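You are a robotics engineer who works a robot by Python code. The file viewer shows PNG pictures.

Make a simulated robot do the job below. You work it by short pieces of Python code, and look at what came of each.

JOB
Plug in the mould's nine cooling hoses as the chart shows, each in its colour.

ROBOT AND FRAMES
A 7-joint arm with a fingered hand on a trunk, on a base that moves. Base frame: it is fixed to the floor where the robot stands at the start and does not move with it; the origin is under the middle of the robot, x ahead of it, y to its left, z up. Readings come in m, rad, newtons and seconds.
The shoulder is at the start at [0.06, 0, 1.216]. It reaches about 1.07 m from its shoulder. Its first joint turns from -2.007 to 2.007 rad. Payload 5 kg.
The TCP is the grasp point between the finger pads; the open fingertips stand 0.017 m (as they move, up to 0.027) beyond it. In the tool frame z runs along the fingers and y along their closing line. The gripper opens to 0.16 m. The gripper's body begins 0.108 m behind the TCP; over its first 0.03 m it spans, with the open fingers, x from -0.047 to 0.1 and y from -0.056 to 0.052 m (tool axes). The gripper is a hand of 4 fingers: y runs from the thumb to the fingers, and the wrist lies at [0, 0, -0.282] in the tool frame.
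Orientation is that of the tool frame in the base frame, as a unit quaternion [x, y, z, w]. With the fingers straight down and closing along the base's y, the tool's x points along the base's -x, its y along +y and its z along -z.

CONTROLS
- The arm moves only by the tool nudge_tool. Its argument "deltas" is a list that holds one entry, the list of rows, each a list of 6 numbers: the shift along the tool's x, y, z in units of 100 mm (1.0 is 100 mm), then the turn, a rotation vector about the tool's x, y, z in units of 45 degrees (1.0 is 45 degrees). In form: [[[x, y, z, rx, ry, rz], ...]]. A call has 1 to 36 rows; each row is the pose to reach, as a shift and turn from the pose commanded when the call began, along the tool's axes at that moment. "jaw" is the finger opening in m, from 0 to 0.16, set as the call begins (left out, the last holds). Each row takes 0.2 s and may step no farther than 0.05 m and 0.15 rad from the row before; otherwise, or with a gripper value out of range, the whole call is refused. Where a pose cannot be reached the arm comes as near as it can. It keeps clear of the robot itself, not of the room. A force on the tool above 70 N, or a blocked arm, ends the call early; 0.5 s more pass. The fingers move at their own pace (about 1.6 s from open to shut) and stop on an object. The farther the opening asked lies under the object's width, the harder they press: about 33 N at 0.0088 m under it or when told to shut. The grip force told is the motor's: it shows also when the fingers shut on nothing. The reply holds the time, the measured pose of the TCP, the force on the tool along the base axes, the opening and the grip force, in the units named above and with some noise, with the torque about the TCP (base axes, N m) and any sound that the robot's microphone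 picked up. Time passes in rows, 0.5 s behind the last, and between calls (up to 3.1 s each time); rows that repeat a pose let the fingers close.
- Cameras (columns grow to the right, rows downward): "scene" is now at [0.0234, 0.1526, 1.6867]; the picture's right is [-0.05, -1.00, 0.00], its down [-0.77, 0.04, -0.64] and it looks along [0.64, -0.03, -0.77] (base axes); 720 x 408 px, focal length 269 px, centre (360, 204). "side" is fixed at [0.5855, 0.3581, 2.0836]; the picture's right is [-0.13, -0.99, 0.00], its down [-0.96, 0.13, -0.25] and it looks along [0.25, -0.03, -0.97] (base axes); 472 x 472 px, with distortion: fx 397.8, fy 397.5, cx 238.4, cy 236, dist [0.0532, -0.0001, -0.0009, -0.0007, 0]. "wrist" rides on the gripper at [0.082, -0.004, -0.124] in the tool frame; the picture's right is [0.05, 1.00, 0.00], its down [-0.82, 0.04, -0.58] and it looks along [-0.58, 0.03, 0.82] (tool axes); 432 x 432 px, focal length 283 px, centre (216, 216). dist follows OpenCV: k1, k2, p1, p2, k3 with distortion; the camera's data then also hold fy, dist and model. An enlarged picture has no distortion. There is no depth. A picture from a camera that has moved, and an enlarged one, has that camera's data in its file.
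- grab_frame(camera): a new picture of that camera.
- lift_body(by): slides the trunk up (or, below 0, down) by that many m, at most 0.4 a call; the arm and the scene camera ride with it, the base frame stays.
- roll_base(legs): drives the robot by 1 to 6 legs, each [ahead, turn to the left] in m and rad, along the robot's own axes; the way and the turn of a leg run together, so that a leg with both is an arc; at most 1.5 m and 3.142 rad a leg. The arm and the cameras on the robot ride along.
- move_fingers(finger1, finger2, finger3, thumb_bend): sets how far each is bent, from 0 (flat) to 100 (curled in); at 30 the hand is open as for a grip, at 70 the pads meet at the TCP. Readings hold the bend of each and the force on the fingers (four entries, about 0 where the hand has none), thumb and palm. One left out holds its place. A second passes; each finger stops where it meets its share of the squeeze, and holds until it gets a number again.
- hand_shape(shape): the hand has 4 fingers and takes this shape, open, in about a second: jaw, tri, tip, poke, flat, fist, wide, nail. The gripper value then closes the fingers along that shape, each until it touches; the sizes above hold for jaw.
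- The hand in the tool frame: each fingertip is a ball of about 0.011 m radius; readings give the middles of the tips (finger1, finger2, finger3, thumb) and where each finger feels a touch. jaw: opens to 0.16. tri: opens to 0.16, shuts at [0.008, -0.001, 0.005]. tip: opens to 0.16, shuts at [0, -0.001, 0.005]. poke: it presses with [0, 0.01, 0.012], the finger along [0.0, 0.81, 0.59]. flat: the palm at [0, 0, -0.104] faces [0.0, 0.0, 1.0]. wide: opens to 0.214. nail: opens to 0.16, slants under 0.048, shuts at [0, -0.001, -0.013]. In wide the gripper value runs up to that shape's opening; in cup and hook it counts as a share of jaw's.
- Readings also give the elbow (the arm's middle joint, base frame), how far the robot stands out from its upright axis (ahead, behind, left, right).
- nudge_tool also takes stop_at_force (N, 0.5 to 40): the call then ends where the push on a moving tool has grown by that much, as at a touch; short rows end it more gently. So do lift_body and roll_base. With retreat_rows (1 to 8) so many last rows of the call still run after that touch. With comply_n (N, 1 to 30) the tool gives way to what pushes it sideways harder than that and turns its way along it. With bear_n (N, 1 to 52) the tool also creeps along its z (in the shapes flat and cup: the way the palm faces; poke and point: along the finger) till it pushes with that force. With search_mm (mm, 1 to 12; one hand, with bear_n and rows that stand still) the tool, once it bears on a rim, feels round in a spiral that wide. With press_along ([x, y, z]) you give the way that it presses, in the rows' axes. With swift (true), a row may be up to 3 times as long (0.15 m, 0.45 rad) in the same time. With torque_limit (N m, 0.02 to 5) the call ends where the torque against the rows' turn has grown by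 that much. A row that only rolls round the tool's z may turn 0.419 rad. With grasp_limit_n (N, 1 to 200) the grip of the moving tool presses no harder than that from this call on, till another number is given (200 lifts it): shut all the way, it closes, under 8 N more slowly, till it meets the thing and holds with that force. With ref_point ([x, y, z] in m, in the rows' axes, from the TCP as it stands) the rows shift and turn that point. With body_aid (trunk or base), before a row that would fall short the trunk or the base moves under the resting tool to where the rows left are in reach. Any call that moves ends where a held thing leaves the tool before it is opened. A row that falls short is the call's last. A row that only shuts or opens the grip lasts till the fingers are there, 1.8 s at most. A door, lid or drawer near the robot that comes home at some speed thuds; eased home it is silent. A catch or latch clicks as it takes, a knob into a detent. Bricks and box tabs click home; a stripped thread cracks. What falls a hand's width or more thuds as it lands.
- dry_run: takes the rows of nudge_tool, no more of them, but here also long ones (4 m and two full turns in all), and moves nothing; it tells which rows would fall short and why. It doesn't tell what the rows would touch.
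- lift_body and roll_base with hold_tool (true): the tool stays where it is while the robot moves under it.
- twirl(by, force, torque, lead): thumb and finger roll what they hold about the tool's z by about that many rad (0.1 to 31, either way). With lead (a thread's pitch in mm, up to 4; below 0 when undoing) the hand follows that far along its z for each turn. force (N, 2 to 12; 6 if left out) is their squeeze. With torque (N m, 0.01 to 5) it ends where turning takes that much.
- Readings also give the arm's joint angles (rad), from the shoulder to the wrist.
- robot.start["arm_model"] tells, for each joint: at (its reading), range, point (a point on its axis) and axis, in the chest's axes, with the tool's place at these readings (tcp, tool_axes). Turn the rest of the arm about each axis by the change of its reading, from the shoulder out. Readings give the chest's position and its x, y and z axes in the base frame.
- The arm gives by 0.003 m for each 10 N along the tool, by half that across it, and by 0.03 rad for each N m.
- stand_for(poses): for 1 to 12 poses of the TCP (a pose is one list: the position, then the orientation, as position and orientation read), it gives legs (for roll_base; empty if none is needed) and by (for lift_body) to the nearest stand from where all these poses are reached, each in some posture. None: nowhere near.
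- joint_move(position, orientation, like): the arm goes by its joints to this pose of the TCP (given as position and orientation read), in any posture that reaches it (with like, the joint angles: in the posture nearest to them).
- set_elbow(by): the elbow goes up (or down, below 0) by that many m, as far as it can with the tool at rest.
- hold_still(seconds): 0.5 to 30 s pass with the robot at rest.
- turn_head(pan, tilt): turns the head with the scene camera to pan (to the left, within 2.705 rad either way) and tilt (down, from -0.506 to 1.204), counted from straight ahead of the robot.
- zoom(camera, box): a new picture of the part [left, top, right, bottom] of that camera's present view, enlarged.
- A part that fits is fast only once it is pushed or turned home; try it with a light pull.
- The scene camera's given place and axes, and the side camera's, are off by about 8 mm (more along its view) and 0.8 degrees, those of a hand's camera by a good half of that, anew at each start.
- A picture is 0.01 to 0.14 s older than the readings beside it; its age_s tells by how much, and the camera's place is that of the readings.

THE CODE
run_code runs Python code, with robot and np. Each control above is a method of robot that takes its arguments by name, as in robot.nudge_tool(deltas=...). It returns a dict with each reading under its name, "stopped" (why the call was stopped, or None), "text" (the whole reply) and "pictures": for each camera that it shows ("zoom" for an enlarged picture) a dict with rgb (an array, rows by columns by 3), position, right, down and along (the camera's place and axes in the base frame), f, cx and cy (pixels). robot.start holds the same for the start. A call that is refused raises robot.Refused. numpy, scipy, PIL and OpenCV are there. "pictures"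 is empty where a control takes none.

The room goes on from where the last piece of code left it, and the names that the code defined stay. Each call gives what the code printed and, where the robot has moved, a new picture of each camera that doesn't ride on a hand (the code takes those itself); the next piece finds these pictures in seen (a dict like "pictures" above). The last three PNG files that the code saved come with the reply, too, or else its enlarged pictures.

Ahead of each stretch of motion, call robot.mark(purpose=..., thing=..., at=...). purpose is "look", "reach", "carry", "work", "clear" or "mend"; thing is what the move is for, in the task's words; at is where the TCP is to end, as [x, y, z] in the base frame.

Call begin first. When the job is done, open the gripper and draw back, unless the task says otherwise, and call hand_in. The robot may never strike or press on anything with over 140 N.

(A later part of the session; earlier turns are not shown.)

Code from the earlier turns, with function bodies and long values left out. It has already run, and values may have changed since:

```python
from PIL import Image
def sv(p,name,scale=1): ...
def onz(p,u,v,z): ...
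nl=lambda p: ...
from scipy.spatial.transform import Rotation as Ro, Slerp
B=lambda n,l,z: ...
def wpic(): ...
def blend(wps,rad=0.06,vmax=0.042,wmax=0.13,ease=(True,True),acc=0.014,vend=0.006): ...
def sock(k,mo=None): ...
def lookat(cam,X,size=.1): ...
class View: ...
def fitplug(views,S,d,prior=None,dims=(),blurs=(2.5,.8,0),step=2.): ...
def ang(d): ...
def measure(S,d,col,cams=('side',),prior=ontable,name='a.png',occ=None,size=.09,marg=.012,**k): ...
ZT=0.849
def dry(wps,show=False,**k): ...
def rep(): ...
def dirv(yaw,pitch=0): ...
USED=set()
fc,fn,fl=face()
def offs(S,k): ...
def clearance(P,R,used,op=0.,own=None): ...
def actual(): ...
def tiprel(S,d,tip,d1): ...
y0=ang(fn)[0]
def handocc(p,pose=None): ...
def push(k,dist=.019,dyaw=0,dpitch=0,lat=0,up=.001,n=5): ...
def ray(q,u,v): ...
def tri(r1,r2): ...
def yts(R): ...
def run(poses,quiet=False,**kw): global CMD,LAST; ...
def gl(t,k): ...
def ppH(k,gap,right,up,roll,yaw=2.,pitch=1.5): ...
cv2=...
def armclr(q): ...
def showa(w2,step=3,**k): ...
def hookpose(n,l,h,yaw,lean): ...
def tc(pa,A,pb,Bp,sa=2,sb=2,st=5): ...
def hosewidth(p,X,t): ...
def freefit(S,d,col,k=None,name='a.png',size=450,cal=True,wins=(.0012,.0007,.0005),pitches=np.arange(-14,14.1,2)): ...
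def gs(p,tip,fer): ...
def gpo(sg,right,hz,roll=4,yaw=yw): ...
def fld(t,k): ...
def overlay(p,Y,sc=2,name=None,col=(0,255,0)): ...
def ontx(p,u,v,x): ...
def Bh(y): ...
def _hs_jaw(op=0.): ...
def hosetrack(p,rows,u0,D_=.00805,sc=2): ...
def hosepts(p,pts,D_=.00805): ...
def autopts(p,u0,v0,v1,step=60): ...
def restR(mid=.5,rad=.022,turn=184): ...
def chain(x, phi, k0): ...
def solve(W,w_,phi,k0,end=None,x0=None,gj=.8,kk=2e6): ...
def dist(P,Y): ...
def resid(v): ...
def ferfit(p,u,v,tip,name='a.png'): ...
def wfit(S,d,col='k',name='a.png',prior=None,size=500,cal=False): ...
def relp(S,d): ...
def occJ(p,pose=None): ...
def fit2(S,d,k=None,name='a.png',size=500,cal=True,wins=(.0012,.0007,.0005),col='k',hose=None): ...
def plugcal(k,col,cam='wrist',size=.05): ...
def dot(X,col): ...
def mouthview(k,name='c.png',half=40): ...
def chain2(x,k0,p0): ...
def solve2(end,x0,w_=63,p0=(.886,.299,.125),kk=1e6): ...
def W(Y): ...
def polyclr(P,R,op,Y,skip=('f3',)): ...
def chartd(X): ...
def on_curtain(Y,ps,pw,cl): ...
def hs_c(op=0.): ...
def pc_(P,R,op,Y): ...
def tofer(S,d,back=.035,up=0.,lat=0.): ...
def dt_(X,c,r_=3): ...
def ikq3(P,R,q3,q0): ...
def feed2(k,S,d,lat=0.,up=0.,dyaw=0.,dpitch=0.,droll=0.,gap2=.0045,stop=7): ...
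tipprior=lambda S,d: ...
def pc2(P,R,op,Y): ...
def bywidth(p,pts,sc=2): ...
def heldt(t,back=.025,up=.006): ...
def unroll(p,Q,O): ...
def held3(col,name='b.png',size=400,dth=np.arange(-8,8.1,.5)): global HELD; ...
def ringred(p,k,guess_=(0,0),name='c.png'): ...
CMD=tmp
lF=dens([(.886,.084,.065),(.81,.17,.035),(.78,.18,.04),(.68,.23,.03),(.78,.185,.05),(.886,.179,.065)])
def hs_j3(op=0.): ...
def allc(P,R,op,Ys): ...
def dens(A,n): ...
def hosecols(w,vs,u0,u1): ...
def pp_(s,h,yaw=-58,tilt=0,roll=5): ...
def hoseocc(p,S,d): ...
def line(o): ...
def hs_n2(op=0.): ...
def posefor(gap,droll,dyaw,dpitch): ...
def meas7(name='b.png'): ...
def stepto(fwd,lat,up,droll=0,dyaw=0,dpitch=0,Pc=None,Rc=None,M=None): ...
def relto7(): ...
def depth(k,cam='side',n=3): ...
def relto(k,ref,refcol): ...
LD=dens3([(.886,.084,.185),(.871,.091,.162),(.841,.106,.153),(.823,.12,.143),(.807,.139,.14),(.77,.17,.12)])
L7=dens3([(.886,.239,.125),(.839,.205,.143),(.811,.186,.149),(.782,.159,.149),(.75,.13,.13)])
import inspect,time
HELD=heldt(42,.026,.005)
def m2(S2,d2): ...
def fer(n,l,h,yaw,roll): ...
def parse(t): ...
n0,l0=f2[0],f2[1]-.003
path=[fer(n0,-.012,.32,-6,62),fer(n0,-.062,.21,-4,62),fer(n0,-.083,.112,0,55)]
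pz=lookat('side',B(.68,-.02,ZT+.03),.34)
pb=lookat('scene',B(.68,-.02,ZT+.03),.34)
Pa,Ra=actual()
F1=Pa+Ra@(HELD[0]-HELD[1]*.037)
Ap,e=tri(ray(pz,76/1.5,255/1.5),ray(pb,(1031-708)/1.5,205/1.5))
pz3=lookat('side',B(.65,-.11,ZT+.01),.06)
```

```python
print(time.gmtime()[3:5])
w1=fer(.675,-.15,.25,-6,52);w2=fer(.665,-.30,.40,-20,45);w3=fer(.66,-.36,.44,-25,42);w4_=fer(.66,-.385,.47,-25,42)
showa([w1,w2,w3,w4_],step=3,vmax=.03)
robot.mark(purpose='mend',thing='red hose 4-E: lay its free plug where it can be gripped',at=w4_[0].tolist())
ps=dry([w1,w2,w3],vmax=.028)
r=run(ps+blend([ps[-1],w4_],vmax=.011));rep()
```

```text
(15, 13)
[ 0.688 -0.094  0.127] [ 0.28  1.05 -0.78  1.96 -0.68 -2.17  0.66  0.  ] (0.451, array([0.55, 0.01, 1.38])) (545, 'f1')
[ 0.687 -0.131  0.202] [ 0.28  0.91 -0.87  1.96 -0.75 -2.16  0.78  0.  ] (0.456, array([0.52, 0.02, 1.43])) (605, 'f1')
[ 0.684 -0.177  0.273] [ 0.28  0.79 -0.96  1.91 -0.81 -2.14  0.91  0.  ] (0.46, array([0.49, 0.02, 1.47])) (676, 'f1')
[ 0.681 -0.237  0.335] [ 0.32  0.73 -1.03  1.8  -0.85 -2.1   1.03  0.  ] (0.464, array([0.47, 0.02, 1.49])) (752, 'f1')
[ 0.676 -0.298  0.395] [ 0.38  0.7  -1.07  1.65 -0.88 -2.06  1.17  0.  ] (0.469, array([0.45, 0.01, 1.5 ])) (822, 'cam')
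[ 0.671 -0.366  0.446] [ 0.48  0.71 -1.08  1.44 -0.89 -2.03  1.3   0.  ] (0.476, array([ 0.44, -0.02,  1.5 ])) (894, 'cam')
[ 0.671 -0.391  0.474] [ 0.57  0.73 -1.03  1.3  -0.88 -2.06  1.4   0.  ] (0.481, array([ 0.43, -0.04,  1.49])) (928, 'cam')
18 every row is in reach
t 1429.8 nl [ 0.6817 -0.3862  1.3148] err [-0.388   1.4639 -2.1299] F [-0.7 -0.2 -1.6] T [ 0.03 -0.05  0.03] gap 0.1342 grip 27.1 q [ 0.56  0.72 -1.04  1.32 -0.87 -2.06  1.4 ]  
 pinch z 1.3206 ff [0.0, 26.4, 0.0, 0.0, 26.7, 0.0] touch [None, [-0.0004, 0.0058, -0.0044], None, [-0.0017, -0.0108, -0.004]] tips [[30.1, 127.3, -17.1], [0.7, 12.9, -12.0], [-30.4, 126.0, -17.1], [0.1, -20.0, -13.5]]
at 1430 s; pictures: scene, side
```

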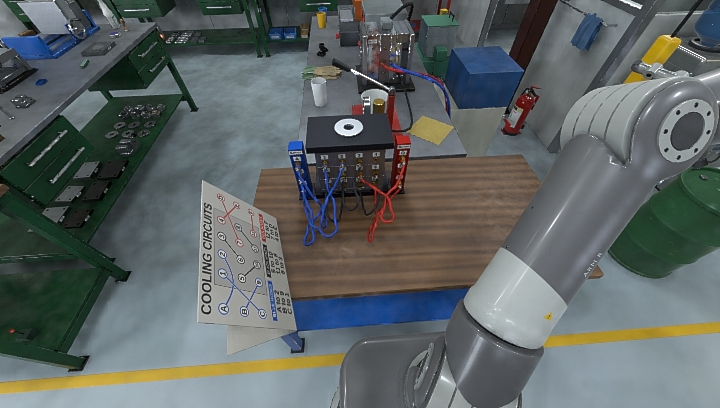

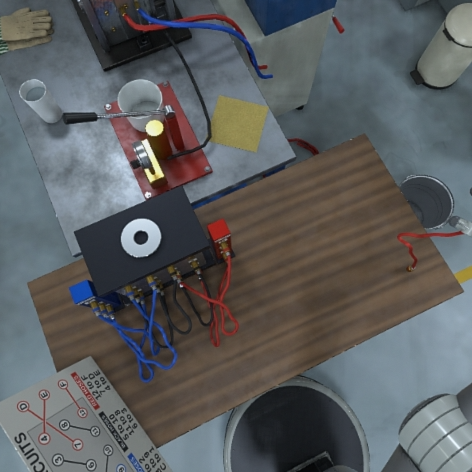

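```python
pz=lookat('side',B(.67,-.35,ZT+.03),.24);sv(pz,'a.png',1.5)
```

```text
at 1433 s; pictures: a.png
```

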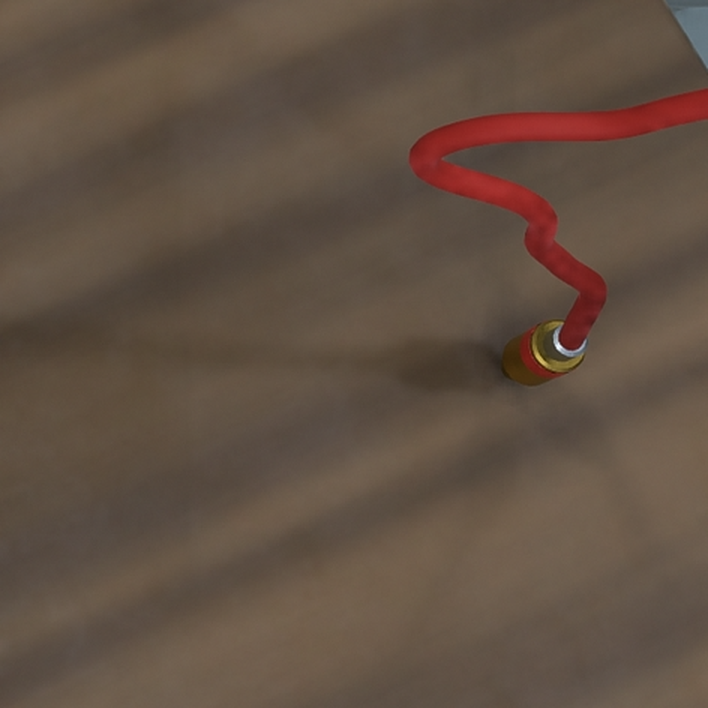

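```python
F2=onz(pz,570/1.5-.5,344/1.5-.5,ZT+.05);f2=nl(F2)-[0,0,ZT];print(f2)
n0,l0=f2[0],f2[1]
path=[fer(n0+.008,l0+.05,.455,-22,45),fer(n0+.008,l0+.11,.402,-18,48),fer(n0+.008,l0+.15,.383,-15,50)]
r=run(dry(path,vmax=.014));rep()
```

```text
[ 0.642  -0.4074  0.05  ]
t 1436.0 nl [ 0.6702 -0.2563  1.2299] err [-1.3685  1.1364 -1.168 ] F [ 0.2  0.3 -0.4] T [-0.01  0.   -0.01] gap 0.1342 grip 26.6 q [ 0.38  0.66 -1.04  1.73 -0.86 -2.16  1.17]  
 pinch z 1.2351 ff [0.0, 26.3, 0.0, 0.0, 26.8, 0.0] touch [None, [-0.0009, 0.006, -0.0031], None, [-0.001, -0.0107, -0.0038]] tips [[30.1, 127.3, -17.1], [0.7, 12.9, -12.0], [-30.4, 126.0, -17.1], [0.1, -20.0, -13.5]]
at 1436 s; pictures: scene, side
```

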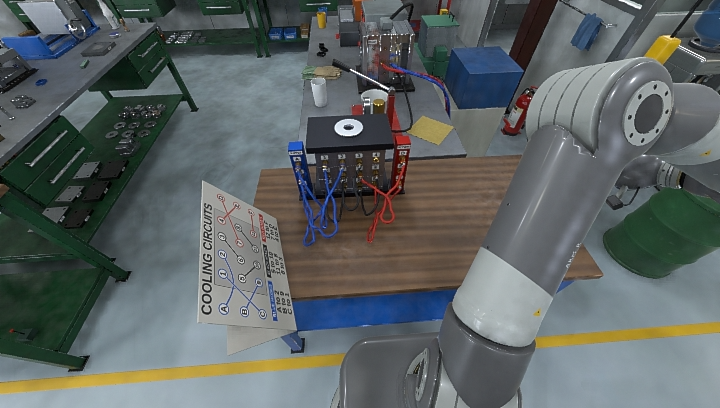

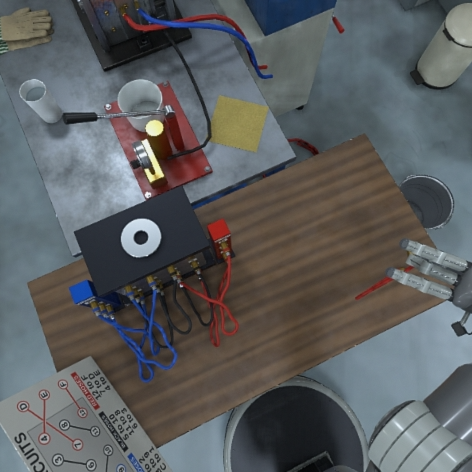

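```python
pz=lookat('side',B(.66,-.33,ZT+.05),.3);sv(pz,'a.png',1.5)
Pa,Ra=actual();F1=Pa+Ra@(HELD[0]-HELD[1]*.037);print('ferrule1',nl(F1)-[0,0,ZT])
```

```text
ferrule1 [ 0.6506 -0.2539  0.3825]
at 1439 s; pictures: a.png
```

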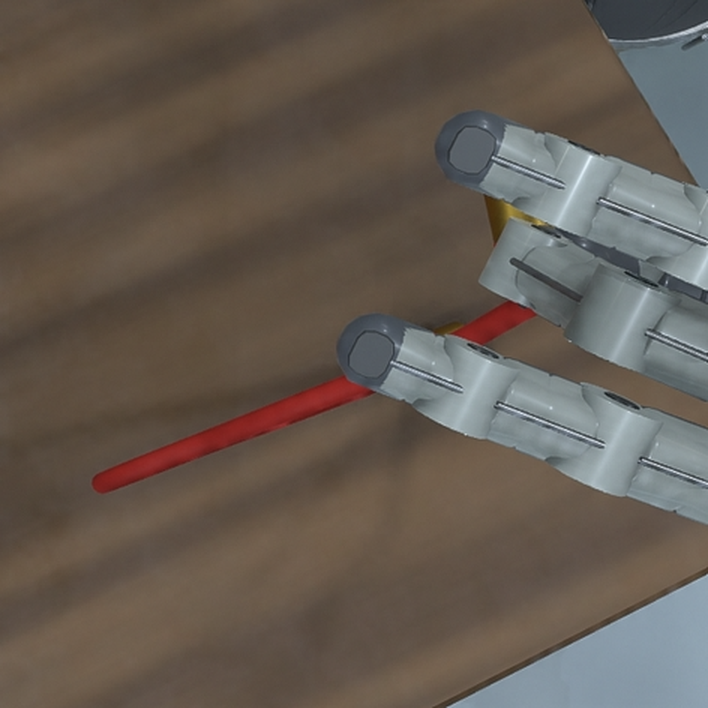

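```python
path=[fer(.65,-.258,.32,-12,50),fer(.655,-.30,.205,-8,50),fer(.705,-.318,.138,-4,48),fer(.77,-.32,.115,0,45),fer(.85,-.315,.112,5,45)]
showa(path,step=4,vmax=.017,rad=.03)
r=run(dry(path,vmax=.017,rad=.03));rep()
```

```text
[ 0.661 -0.263  0.375] [ 0.41  0.69 -1.01  1.72 -0.85 -2.18  1.16  0.  ] (0.471, array([ 0.45, -0.  ,  1.5 ])) (790, 'cam')
[ 0.662 -0.27   0.31 ] [ 0.48  0.81 -0.94  1.7  -0.8  -2.21  1.06  0.  ] (0.474, array([ 0.47, -0.03,  1.47])) (766, 'f1')
[ 0.664 -0.292  0.248] [ 0.57  0.95 -0.87  1.6  -0.75 -2.23  1.01  0.  ] (0.478, array([ 0.48, -0.07,  1.42])) (755, 'f1')
[ 0.68  -0.311  0.19 ] [ 0.62  1.1  -0.81  1.46 -0.72 -2.22  0.97  0.  ] (0.479, array([ 0.49, -0.1 ,  1.37])) (751, 'f1')
[ 0.722 -0.323  0.143] [ 0.64  1.24 -0.79  1.26 -0.69 -2.16  0.97  0.  ] (0.476, array([ 0.51, -0.11,  1.32])) (753, 'f1')
[ 0.783 -0.325  0.121] [ 0.64  1.35 -0.78  1.01 -0.69 -2.08  1.02  0.  ] (0.472, array([ 0.51, -0.12,  1.27])) (759, 'f1')
[ 0.849 -0.322  0.116] [ 0.72  1.5  -0.76  0.57 -0.72 -2.01  1.2   0.  ] (0.471, array([ 0.49, -0.14,  1.21])) (770, 'f1')
[ 0.861 -0.321  0.116] [ 0.77  1.57 -0.76  0.39 -0.72 -1.99  1.28  0.  ] (0.472, array([ 0.48, -0.15,  1.19])) (772, 'f1')
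26 every row is in reach
t 1444.9 nl [ 0.8675 -0.3131  0.9576] err [-1.4149 -0.8822 -1.744 ] F [ 0.4 -0.1 -0.1] T [ 0.01 -0.01  0.  ] gap 0.1342 grip 26.4 q [ 0.75  1.53 -0.72  0.46 -0.77 -1.98  1.24]  
 pinch z 0.9618 ff [0.0, 26.5, 0.0, 0.0, 26.6, 0.1] touch [None, [-0.0016, 0.0062, -0.0042], None, [-0.0011, -0.0104, -0.004]] tips [[30.1, 127.3, -17.1], [0.7, 12.9, -12.0], [-30.4, 126.0, -17.1], [-0.4, -18.6, -13.6]]
at 1445 s; pictures: scene, side
```

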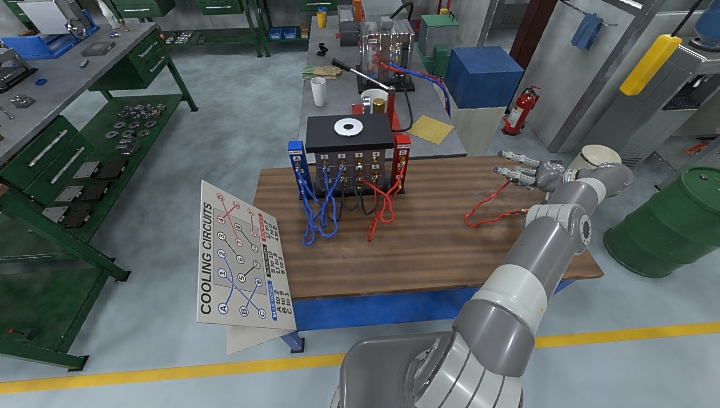

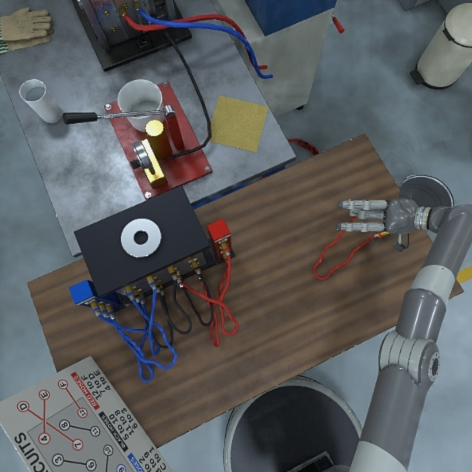

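```python
pz=lookat('side',B(.78,-.28,ZT+.03),.34);sv(pz,'a.png',2)
```

```text
at 1445 s; pictures: a.png
```

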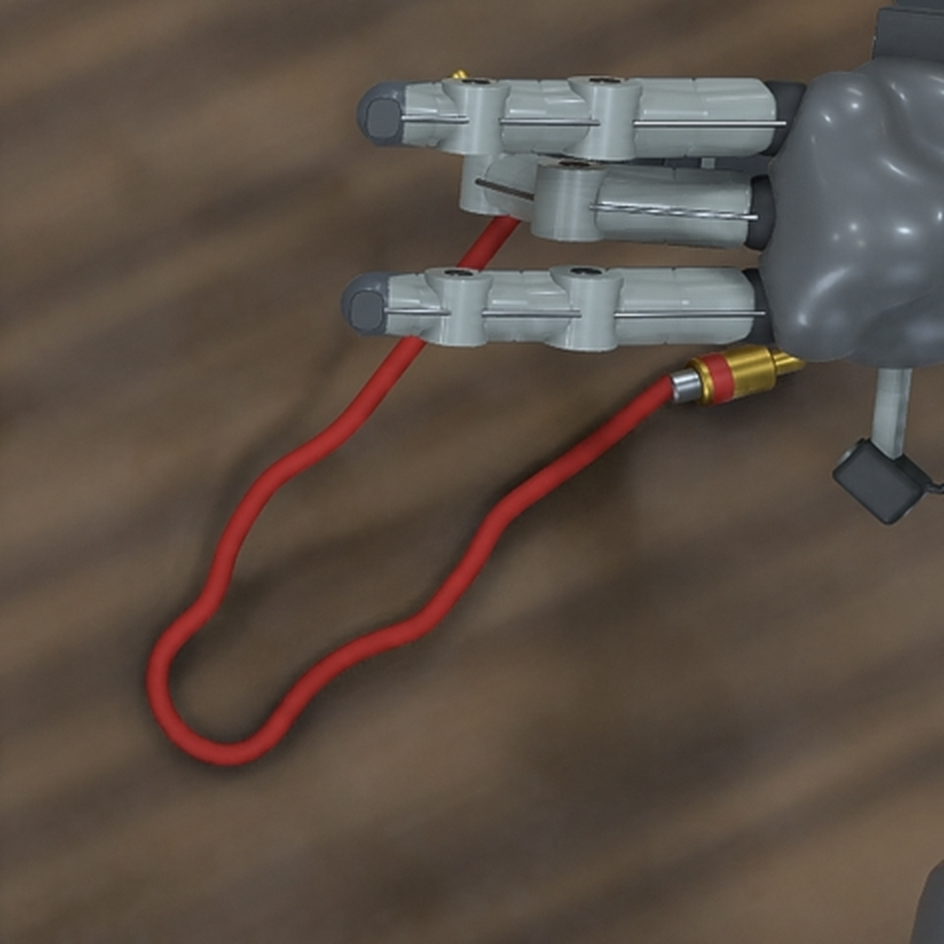

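```python
S2,d2,im=measure(*gs(pz,(800/2,358/2),(672/2,388/2)),'r',cams=('side',),name=None);print(nl(S2-d2*.037), nl(onz(pz,175/2,745/2,ZT+.005)))
robot.mark(purpose='carry',thing='red hose 4-E, first plug to E',at=ppH('E',0,0,0,92,yaw=2,pitch=0)[0].tolist())
path=[fer(.842,-.24,.112,3,52),fer(.835,-.12,.112,2,65)]
r=run(dry(path,vmax=.017,rad=.03));rep()
pz=lookat('side',B(.77,-.14,ZT+.03),.34);sv(pz,'a.png',2)
```

```text
plug [ 0.7711 -0.4041  0.8573] (-100.9, -3.2) 224
[ 0.7781 -0.3678  0.8593] [ 0.7408 -0.1418  0.854 ]
t 1447.9 nl [ 0.854  -0.1165  0.9613] err [-0.3227 -0.3063 -1.1419] F [ 0.5 -0.4 -1.2] T [0.02 0.05 0.02] gap 0.1342 grip 26.5 q [ 0.41  1.23 -0.58  1.37 -0.65 -2.08  1.06]  
 pinch z 0.9627 ff [0.0, 26.2, 0.0, 0.1, 26.6, 0.0] touch [None, [-0.0022, 0.0062, -0.0044], None, [-0.0009, -0.0112, -0.0042]] tips [[30.1, 127.3, -17.1], [0.7, 12.9, -12.0], [-30.4, 126.0, -17.1], [-0.4, -18.6, -13.6]]
at 1448 s; pictures: scene, side, a.png
```

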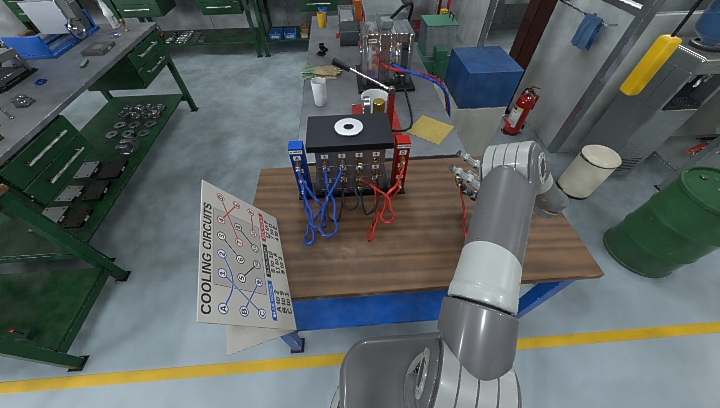

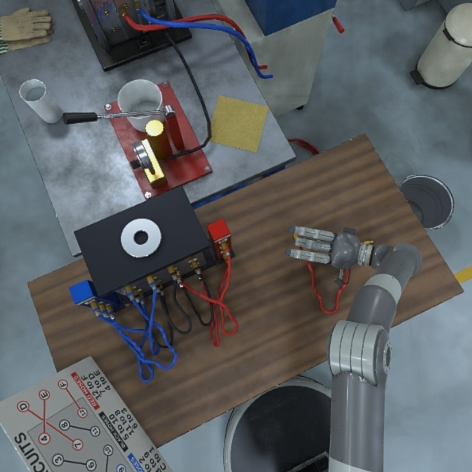

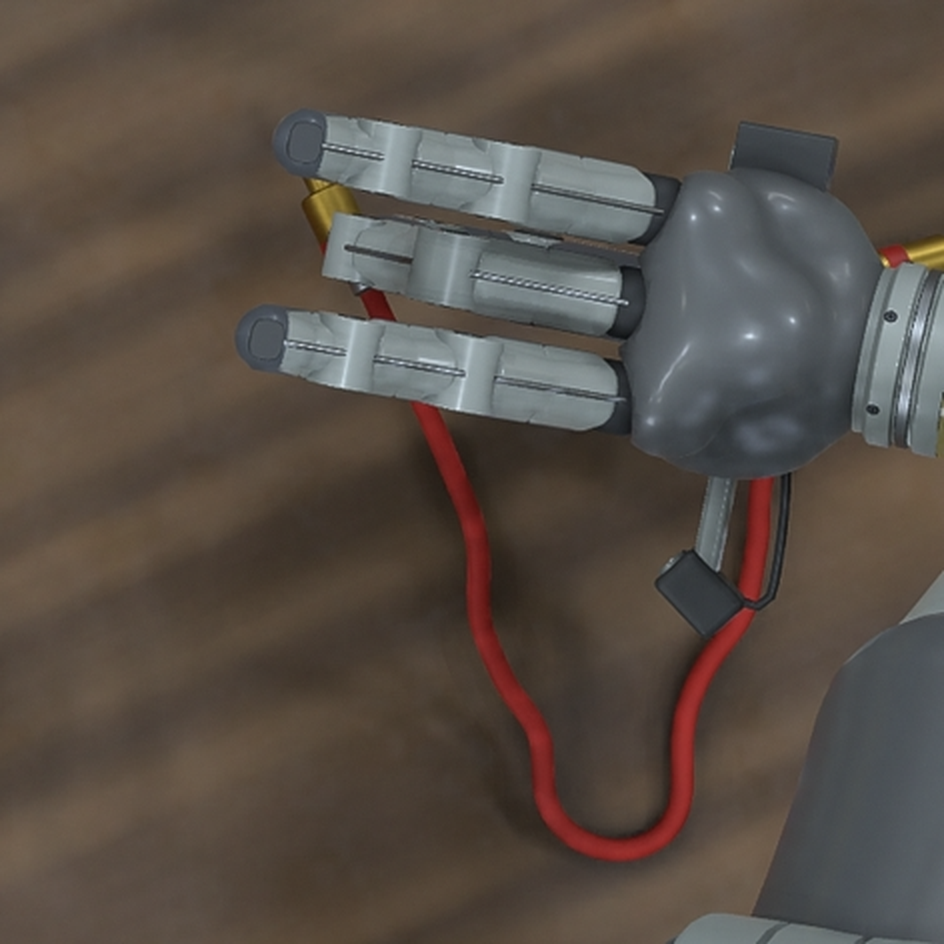

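```python
w4=ppH('E',.042,.022,.004,92,yaw=2,pitch=0)
path=[fer(.828,-.03,.115,2,78),w4]
r=run(dry(path,vmax=.015,rad=.03));rep()
pz=lookat('side',B(.80,-.04,ZT+.03),.36);pb=lookat('scene',B(.8,-.04,ZT+.03),.34)
Image.fromarray(np.hstack([cv2.resize(pz['rgb'],(708,708)),np.pad(cv2.resize(pb['rgb'],(1080,612)),((0,96),(0,0),(0,0)))])).save('a.png')
```

```text
t 1451.2 nl [0.8639 0.0649 0.9763] err [ 0.8911 -0.5657 -2.9989] F [-0.1 -0.1 -1.1] T [-0.02 -0.02  0.01] gap 0.1342 grip 26.9 q [ 0.34  1.19 -0.26  1.64 -0.5  -2.15  1.14]  
 pinch z 0.9740 ff [0.0, 26.4, 0.0, 0.0, 26.8, 0.1] touch [None, [-0.0026, 0.0048, -0.0033], None, [-0.0008, -0.0117, -0.0038]] tips [[30.1, 127.3, -17.1], [0.7, 12.9, -12.0], [-30.4, 126.0, -17.1], [-0.4, -18.6, -13.6]]
at 1451 s; pictures: scene, side, a.png
```

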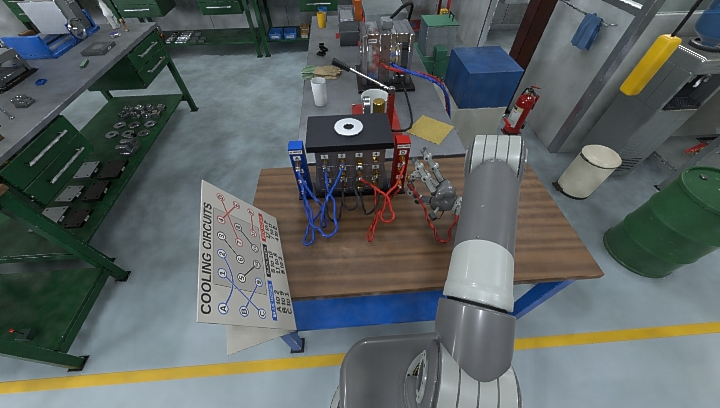

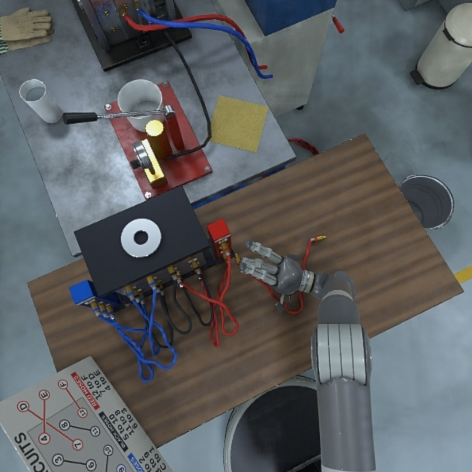

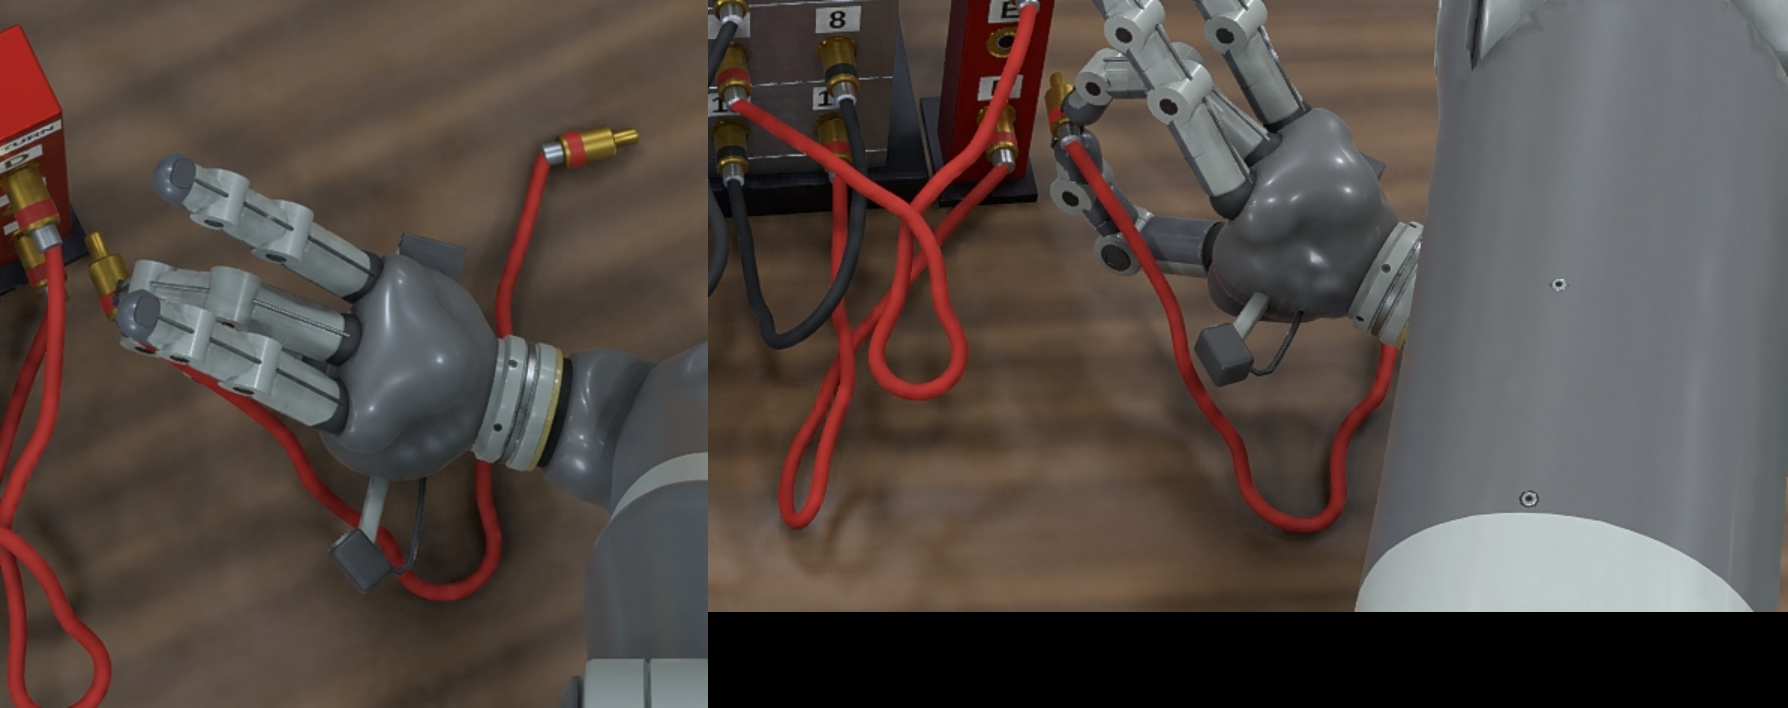

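```python
S2,d2,im=measure(*gs(pz,(637/1.5,135/1.5),(545/1.5,156/1.5)),'r',cams=('side',),name=None);print(nl(S2-d2*.037))
w=wpic();pw=lookat('wrist',sock('E')-fn*.02,.07)
print(HELD)
Pa,Ra=actual();S,d=Pa+Ra@HELD[0],Ra@HELD[1]
ps_=lookat('side',S-d*.012,.06);pc_=lookat('scene',S-d*.012,.06)
ims=[View(p,'r',S,d,occ=(),marg=.012).show(S,d,size=500) for p in (pw,ps_,pc_)]
Image.fromarray(np.hstack([cv2.resize(w['rgb'],(500,500))]+[cv2.resize(i,(500,500)) for i in ims])).save('a.png')
```

```text
plug [ 0.8457 -0.2178  0.8581] (-101.7, 1.3) 184
[ 0.8531 -0.1816  0.8573]
(array([-0.0153, -0.0012,  0.0088]), array([-0.7461, -0.    ,  0.6659]))
at 1451 s; pictures: a.png
```

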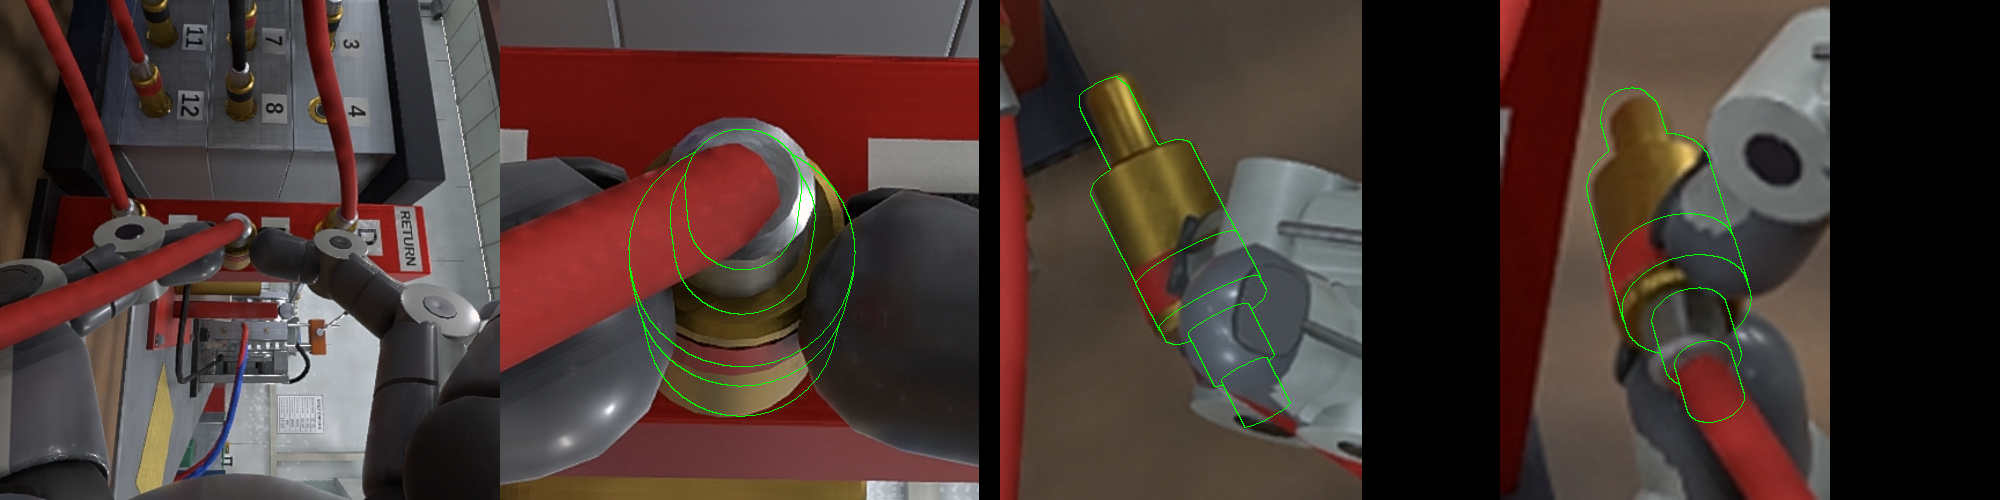

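```python
S,d,im=held3('r',name=None) if False else held3('r',name='b.png')
S,d,im=held3('r',name='b.png')
Pa,Ra=actual()
vs=[View(p,'r',S,d,occ=handocc(p,(Pa,Ra)),marg=.012) for p in (lookat('side',S-d*.012,.06),lookat('scene',S-d*.012,.06))]
S0_,d0_=S.copy(),d.copy()
Ss,ds,D_,f_=fitplug(vs[:1],S,d,prior=lambda S,d:((S[2]-S0_[2])/.0003)**2+((d[2]-d0_[2])/.005)**2,blurs=(1.,.4))
print('side',nl(Ss),ang(ds),f_)
shD,imD=plugcal('D','r',cam='side')
Image.fromarray(np.hstack([cv2.resize(i,(450,450)) for i in (im,vs[0].show(Ss,ds,size=450),vs[1].show(S,d,size=450),imD)])).save('a.png')
print(y0,nl(sock('E')),nl(sock('D')),nl(sock('F')))
```

```text
plug [0.8807 0.0627 0.9745] (-2.1, 0.1) (27.2, 3.5, -0.5, -0.5, 'alt', 17.8) (27.5, 0.0, -0.1, 0.2) | back 25.6 up 6.4, y -1.5, tilt 38.2 yaw -0.0
plug [0.8807 0.0626 0.9737] (-2.4, 0.1) (28.1, 0.0, 0.0, 0.0, 'alt', 18.5) (28.4, 0.2, 0.1, -0.8) | back 25.5 up 6.3, y -2.3, tilt 38.0 yaw -0.0
side [0.8815 0.0621 0.9736] (-2.5, 0.1) 210.3796434840068
side D [1. 0.] [-24.6   1.   -1. ] (-0.5, 2.4)
-0.3 [0.9226 0.0842 0.974 ] [0.9226 0.0842 1.034 ] [0.9226 0.0842 0.914 ]
at 1451 s; pictures: b.png, a.png
```

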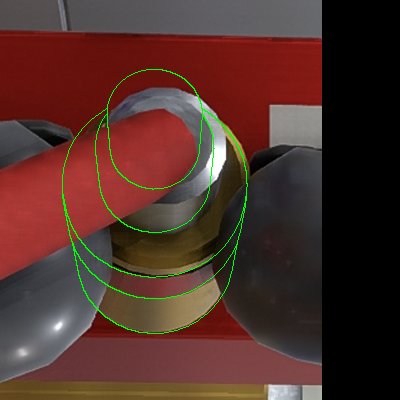

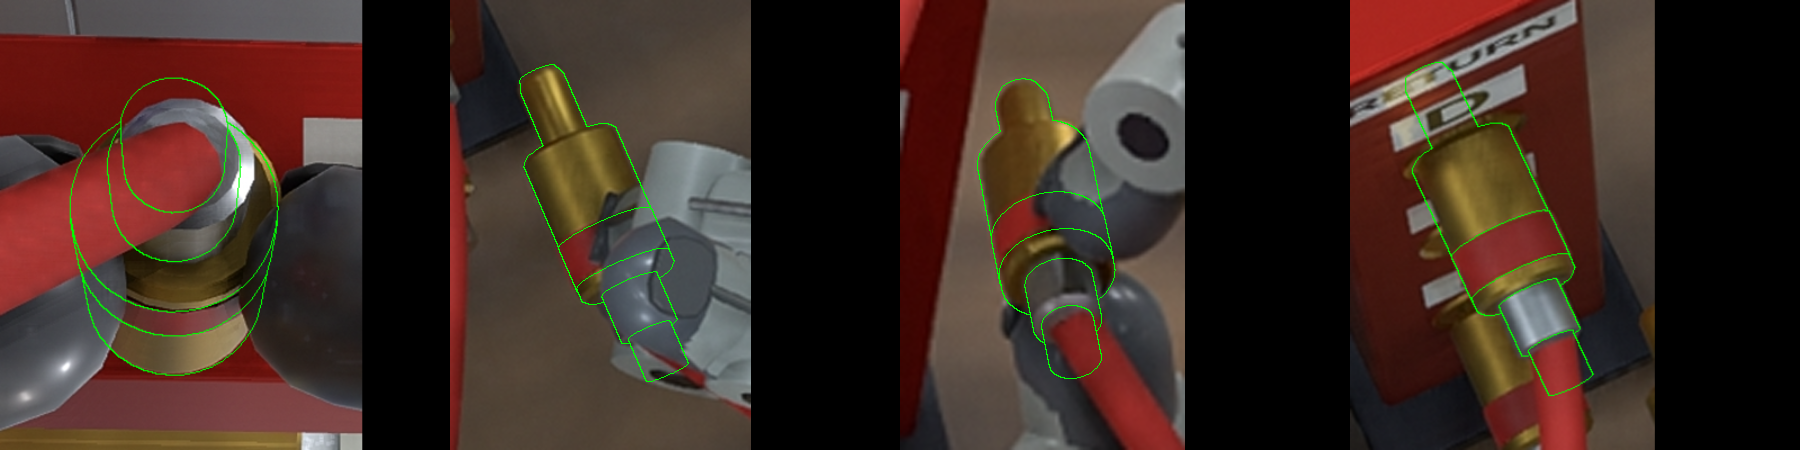

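```python
HELD=(HELD[0]+np.array([0,.0007,0]),HELD[1])
for roll in (90,93,96):
  for yaw in (1,3):
    for gap in (.005,0):
        P,R=ppH('E',gap,0,0,roll,yaw=yaw,pitch=0)
        c=clearance(P,R,USED,0)[:3]
        print(roll,yaw,gap,[(round(float(x[0])*1e3,1),str(x[1])) for x in c],[pc2(P,R,0,Y) for Y in (LD,lF)])
Pa,Ra=actual();print(yts(Ra),((nl(Pa)-nl(CMD[0]))*1e3).round(1),np.degrees(nl(Ro.from_matrix(Ra@CMD[1].T).as_rotvec())).round(2))
```

```text
90 1 0.005 [(2.8, 'f2-D'), (3.2, 'f3-mfR'), (4.5, 'th-F')] [(1, 'f2d'), (7, 'th')]
90 1 0 [(-0.0, 'f3-mfR'), (1.7, 'f2-D'), (3.0, 'th-F')] [(4, 'f2d'), (5, 'thd')]
90 3 0.005 [(2.5, 'f3-mfR'), (3.1, 'f2-D'), (4.8, 'th-F')] [(2, 'f2d'), (7, 'thd')]
90 3 0 [(-0.4, 'f3-mfR'), (2.3, 'f2-D'), (3.5, 'th-F')] [(5, 'f2d'), (6, 'thd')]
93 1 0.005 [(3.0, 'th-F'), (4.3, 'f2-D'), (4.7, 'f3-mfR')] [(3, 'f2d'), (5, 'th')]
93 1 0 [(1.1, 'th-F'), (2.7, 'f3-mfR'), (3.4, 'f2-D')] [(6, 'f2d'), (5, 'th')]
93 3 0.005 [(3.3, 'th-F'), (4.1, 'f3-mfR'), (4.7, 'f2-D')] [(4, 'f2d'), (6, 'th')]
93 3 0 [(1.6, 'th-F'), (2.5, 'f3-mfR'), (3.9, 'f2-D')] [(7, 'f2d'), (5, 'thd')]
96 1 0.005 [(1.8, 'th-F'), (6.0, 'f2-D'), (8.4, 'f3-mfR')] [(5, 'f2d'), (3, 'th')]
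96 1 0 [(-0.7, 'th-F'), (5.2, 'f2-D'), (6.9, 'f3-mfR')] [(7, 'f2d'), (3, 'th')]
96 3 0.005 [(2.0, 'th-F'), (6.4, 'f2-D'), (8.0, 'f3-mfR')] [(6, 'f2d'), (4, 'th')]
96 3 0 [(-0.2, 'th-F'), (5.8, 'f2-D'), (6.8, 'f3-mfR')] [(8, 'f2d'), (3, 'th')]
(np.float64(-67.7), np.float64(-27.4), np.float64(87.9)) [ 0.5  0.7 -3.2] [-0.27 -0.26 -0.34]
at 1451 s; pictures: none, as the robot has not moved
```

```python
Pa,Ra=actual();S,d=Pa+Ra@HELD[0],Ra@HELD[1]
Pm,Rm_=tiprel(S,d,sock('E')-fn*.016-fl*.002,dirv(y0+2,0))
P1,R1=tiprel(S,d,sock('E')-fn*.004,dirv(y0+2,0))
r=run(dry([(Pm,Rm_),(P1,R1)],vmax=.009,rad=.008));rep()
S,d,im=held3('r',name=None) if False else held3('r',name='b.png')
print('tip',offs(S+d*.014,'E'))
rr=ringred(lookat('wrist',sock('E'),.05),'E',name='c.png');print(rr)
Pa,Ra=actual()
vs=[View(p,'r',S,d,occ=handocc(p,(Pa,Ra)),marg=.012) for p in (lookat('side',S-d*.012,.06),lookat('scene',S-d*.012,.06))]
w=wpic()
Image.fromarray(np.hstack([cv2.resize(i,(500,500)) for i in (w['rgb'],im,np.array(Image.open('c.png')),vs[1].show(S,d,size=500))])).save('a.png')
```

```text
t 1452.4 nl [0.8865 0.085  0.9756] err [-0.0889 -1.0536 -3.2711] F [-0.7 -0.8 -0.9] T [-0.03 -0.01 -0.02] gap 0.1342 grip 26.5 q [ 0.32  1.22 -0.24  1.53 -0.55 -2.12  1.19]  
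 pinch z 0.9741 ff [0.0, 26.4, 0.0, 0.1, 26.6, 0.1] touch [None, [-0.0019, 0.0054, -0.0041], None, [-0.0008, -0.0109, -0.0041]] tips [[30.1, 127.3, -17.1], [0.7, 12.9, -12.0], [-30.4, 126.0, -17.1], [-0.4, -18.6, -13.6]]
plug [0.9028 0.0837 0.9736] (2.3, -0.2) (24.3, -0.5, 0.0, 0.0, 'alt', 16.8) (25.0, 0.2, 0.1, -0.8) | back 25.6 up 6.3, y -2.4, tilt 38.2 yaw -0.0
tip [-5.7 -0.  -0.5]
(array([ 1.0605,  1.633 , 12.9605]), np.int64(60), np.float64(0.6))
at 1452 s; pictures: scene, side, b.png, c.png, a.png
```

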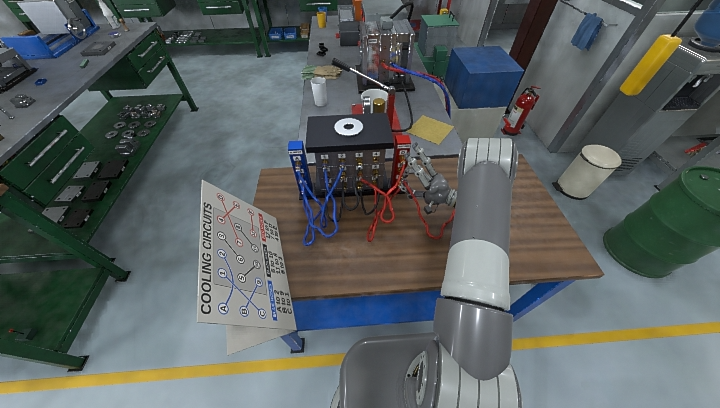

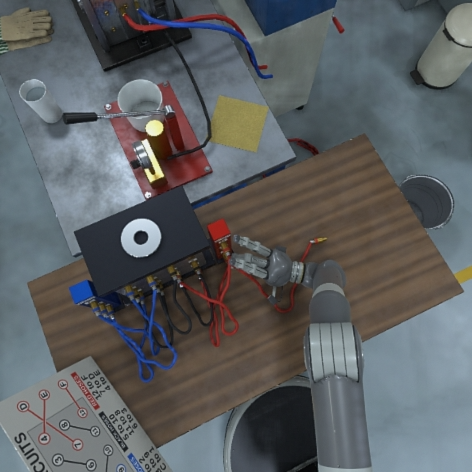

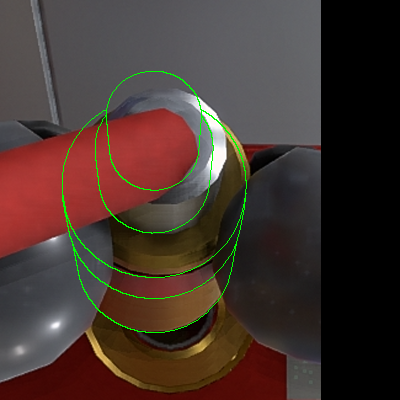

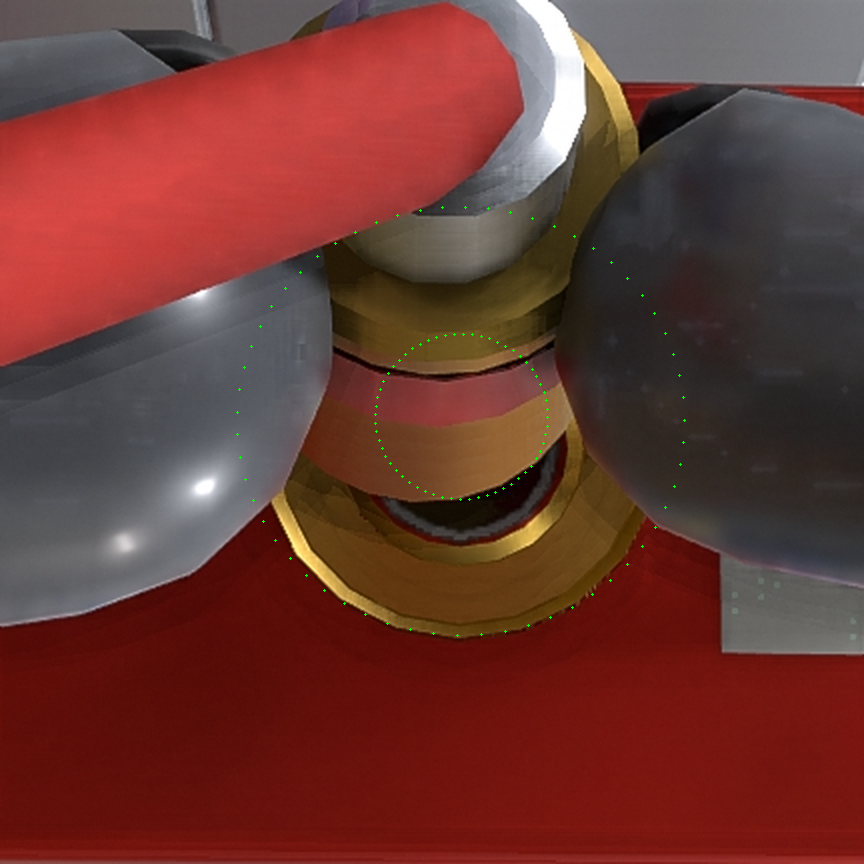

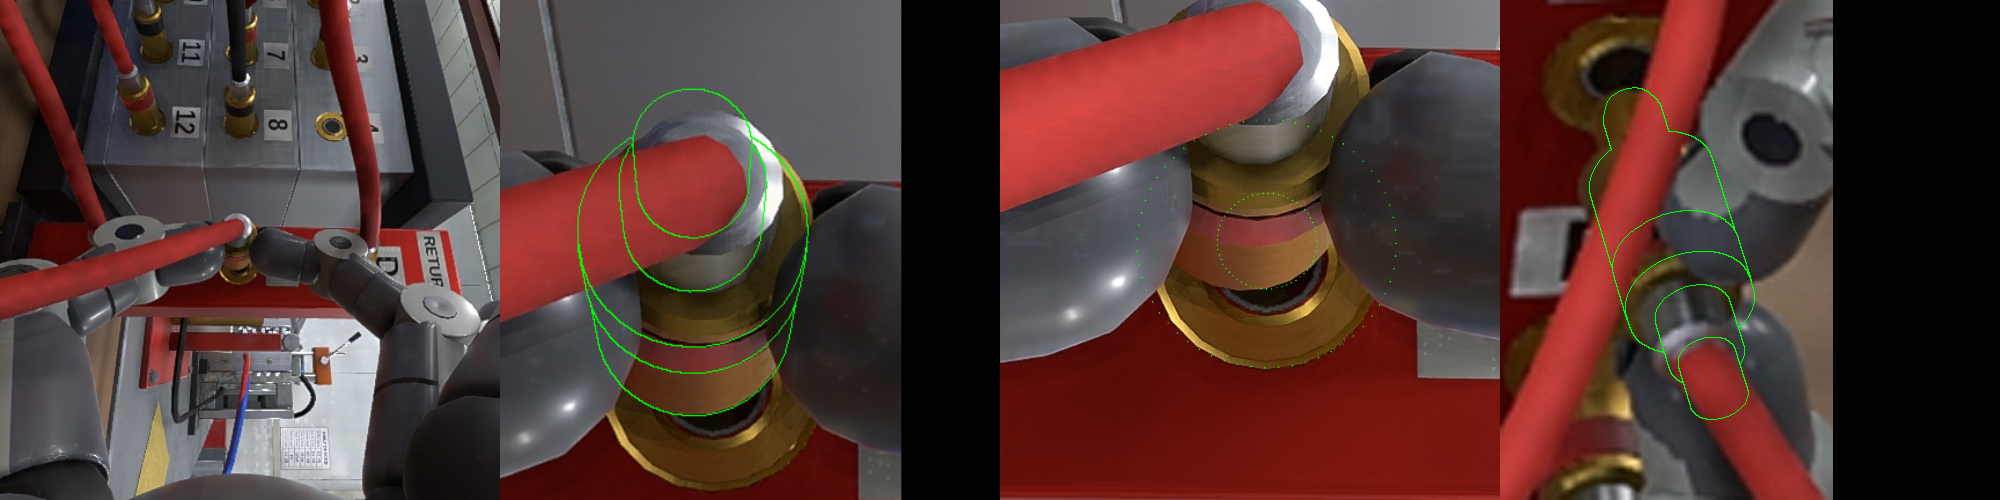

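```python
robot.mark(purpose='work',thing='red hose 4-E: push the plug into E',at=ppH('E',0,0,0,92,yaw=2,pitch=0)[0].tolist())
r=feed2('E',S,d,lat=-.0006,up=.0012,gap2=.0045,stop=7);rep()
S,d,im=held3('r',name=None) if False else held3('r',name='b.png')
print('shoulder',offs(S,'E'))
w=wpic();pc_=lookat('scene',S-d*.012,.06)
Image.fromarray(np.hstack([cv2.resize(w['rgb'],(600,600)),cv2.resize(lookat('wrist',sock('E')-fn*.01,.06)['rgb'],(600,600)),cv2.resize(pc_['rgb'],(1059,600))])).save('a.png')
```

```text
t 1454.4 nl [0.8982 0.0856 0.9787] err [0. 0. 0.] F [-1.1 -0.5  0.9] T [ 0.04 -0.04  0.  ] gap 0.1341 grip 27.0 q [ 0.31  1.23 -0.24  1.49 -0.55 -2.1   1.21] STOP stopped in row 6: the force on the tool changed by as much as was asked; the commanded pose now lies on the row's line, as far along as the tool got 
  >> ["stopped in row 6: the force on the tool changed by as much as was asked; the commanded pose now lies on the row's line, as far along as the tool got"]
 pinch z 0.9770 ff [0.1, 27.8, 0.0, 0.1, 26.5, 0.1] touch [None, [-0.0022, 0.0066, -0.0031], None, [-0.0014, -0.0111, -0.0054]] tips [[30.1, 127.3, -17.1], [0.7, 12.9, -12.0], [-30.4, 126.0, -17.1], [-0.4, -18.6, -13.6]]
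plug [0.916  0.0842 0.9775] (2.5, -0.0) (22.6, -0.5, 0.0, 1.0, 'alt', 16.6) (23.0, 0.2, -0.1, -0.0) | back 25.6 up 6.3, y -1.4, tilt 38.5 yaw -0.0
shoulder [-6.6 -0.1  3.5]
at 1454 s; pictures: scene, side, b.png
```

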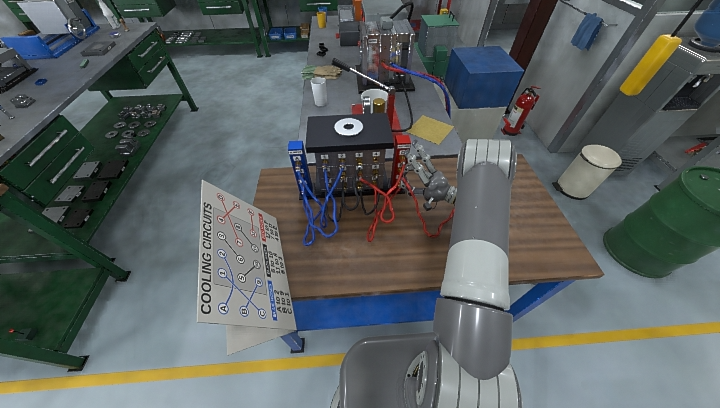

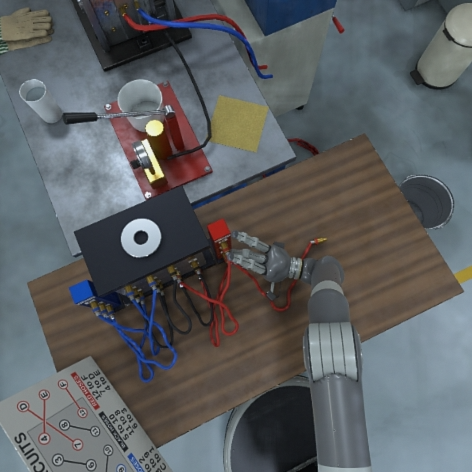

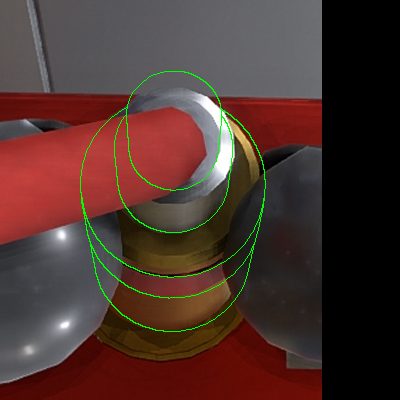

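```python
r=push('E',dist=.018,up=0,lat=0);rep()
print(nl(np.array(r['force'])).round(1))
S,d,im=held3('r',name='b.png',dth=np.arange(-16,16.1,.5))
print('shoulder',offs(S,'E'))
w=wpic();pc_=lookat('scene',S-d*.012,.06)
Image.fromarray(np.hstack([cv2.resize(w['rgb'],(600,600)),cv2.resize(im,(600,600)),cv2.resize(pc_['rgb'],(1059,600))])).save('a.png')
```

```text
t 1455.8 nl [0.9112 0.0844 0.9772] err [-5.0561 -1.1748 -1.5   ] F [-13.8  -2.1   1.8] T [ 0.07  0.07 -0.04] gap 0.1341 grip 27.6 q [ 0.31  1.25 -0.23  1.43 -0.56 -2.08  1.23]  {'heard': 'snap'}
  ff [0.0, 29.6, 0.0, 0.0, 26.3, 0.0] f3 gap -16.1 heard snap
 pinch z 0.9749 ff [0.0, 29.6, 0.0, 0.0, 26.3, 0.0] touch [None, [0.003, 0.0066, -0.0021], None, [0.0003, -0.011, -0.0036]] tips [[30.1, 127.3, -17.1], [0.7, 12.9, -12.0], [-30.8, 127.2, -17.9], [-0.4, -18.6, -13.6]]
[-13.8  -2.1   1.8]
plug [0.9291 0.083  0.9754] (4.2, -0.2) (10.8, -1.5, -0.2, 0.0, 'alt', 9.3) (11.0, 0.0, -0.1, -0.0) | back 25.8 up 6.6, y -1.4, tilt 40.0 yaw -0.0
shoulder [ 6.5 -1.2  1.4]
at 1456 s; pictures: scene, side, b.png
```

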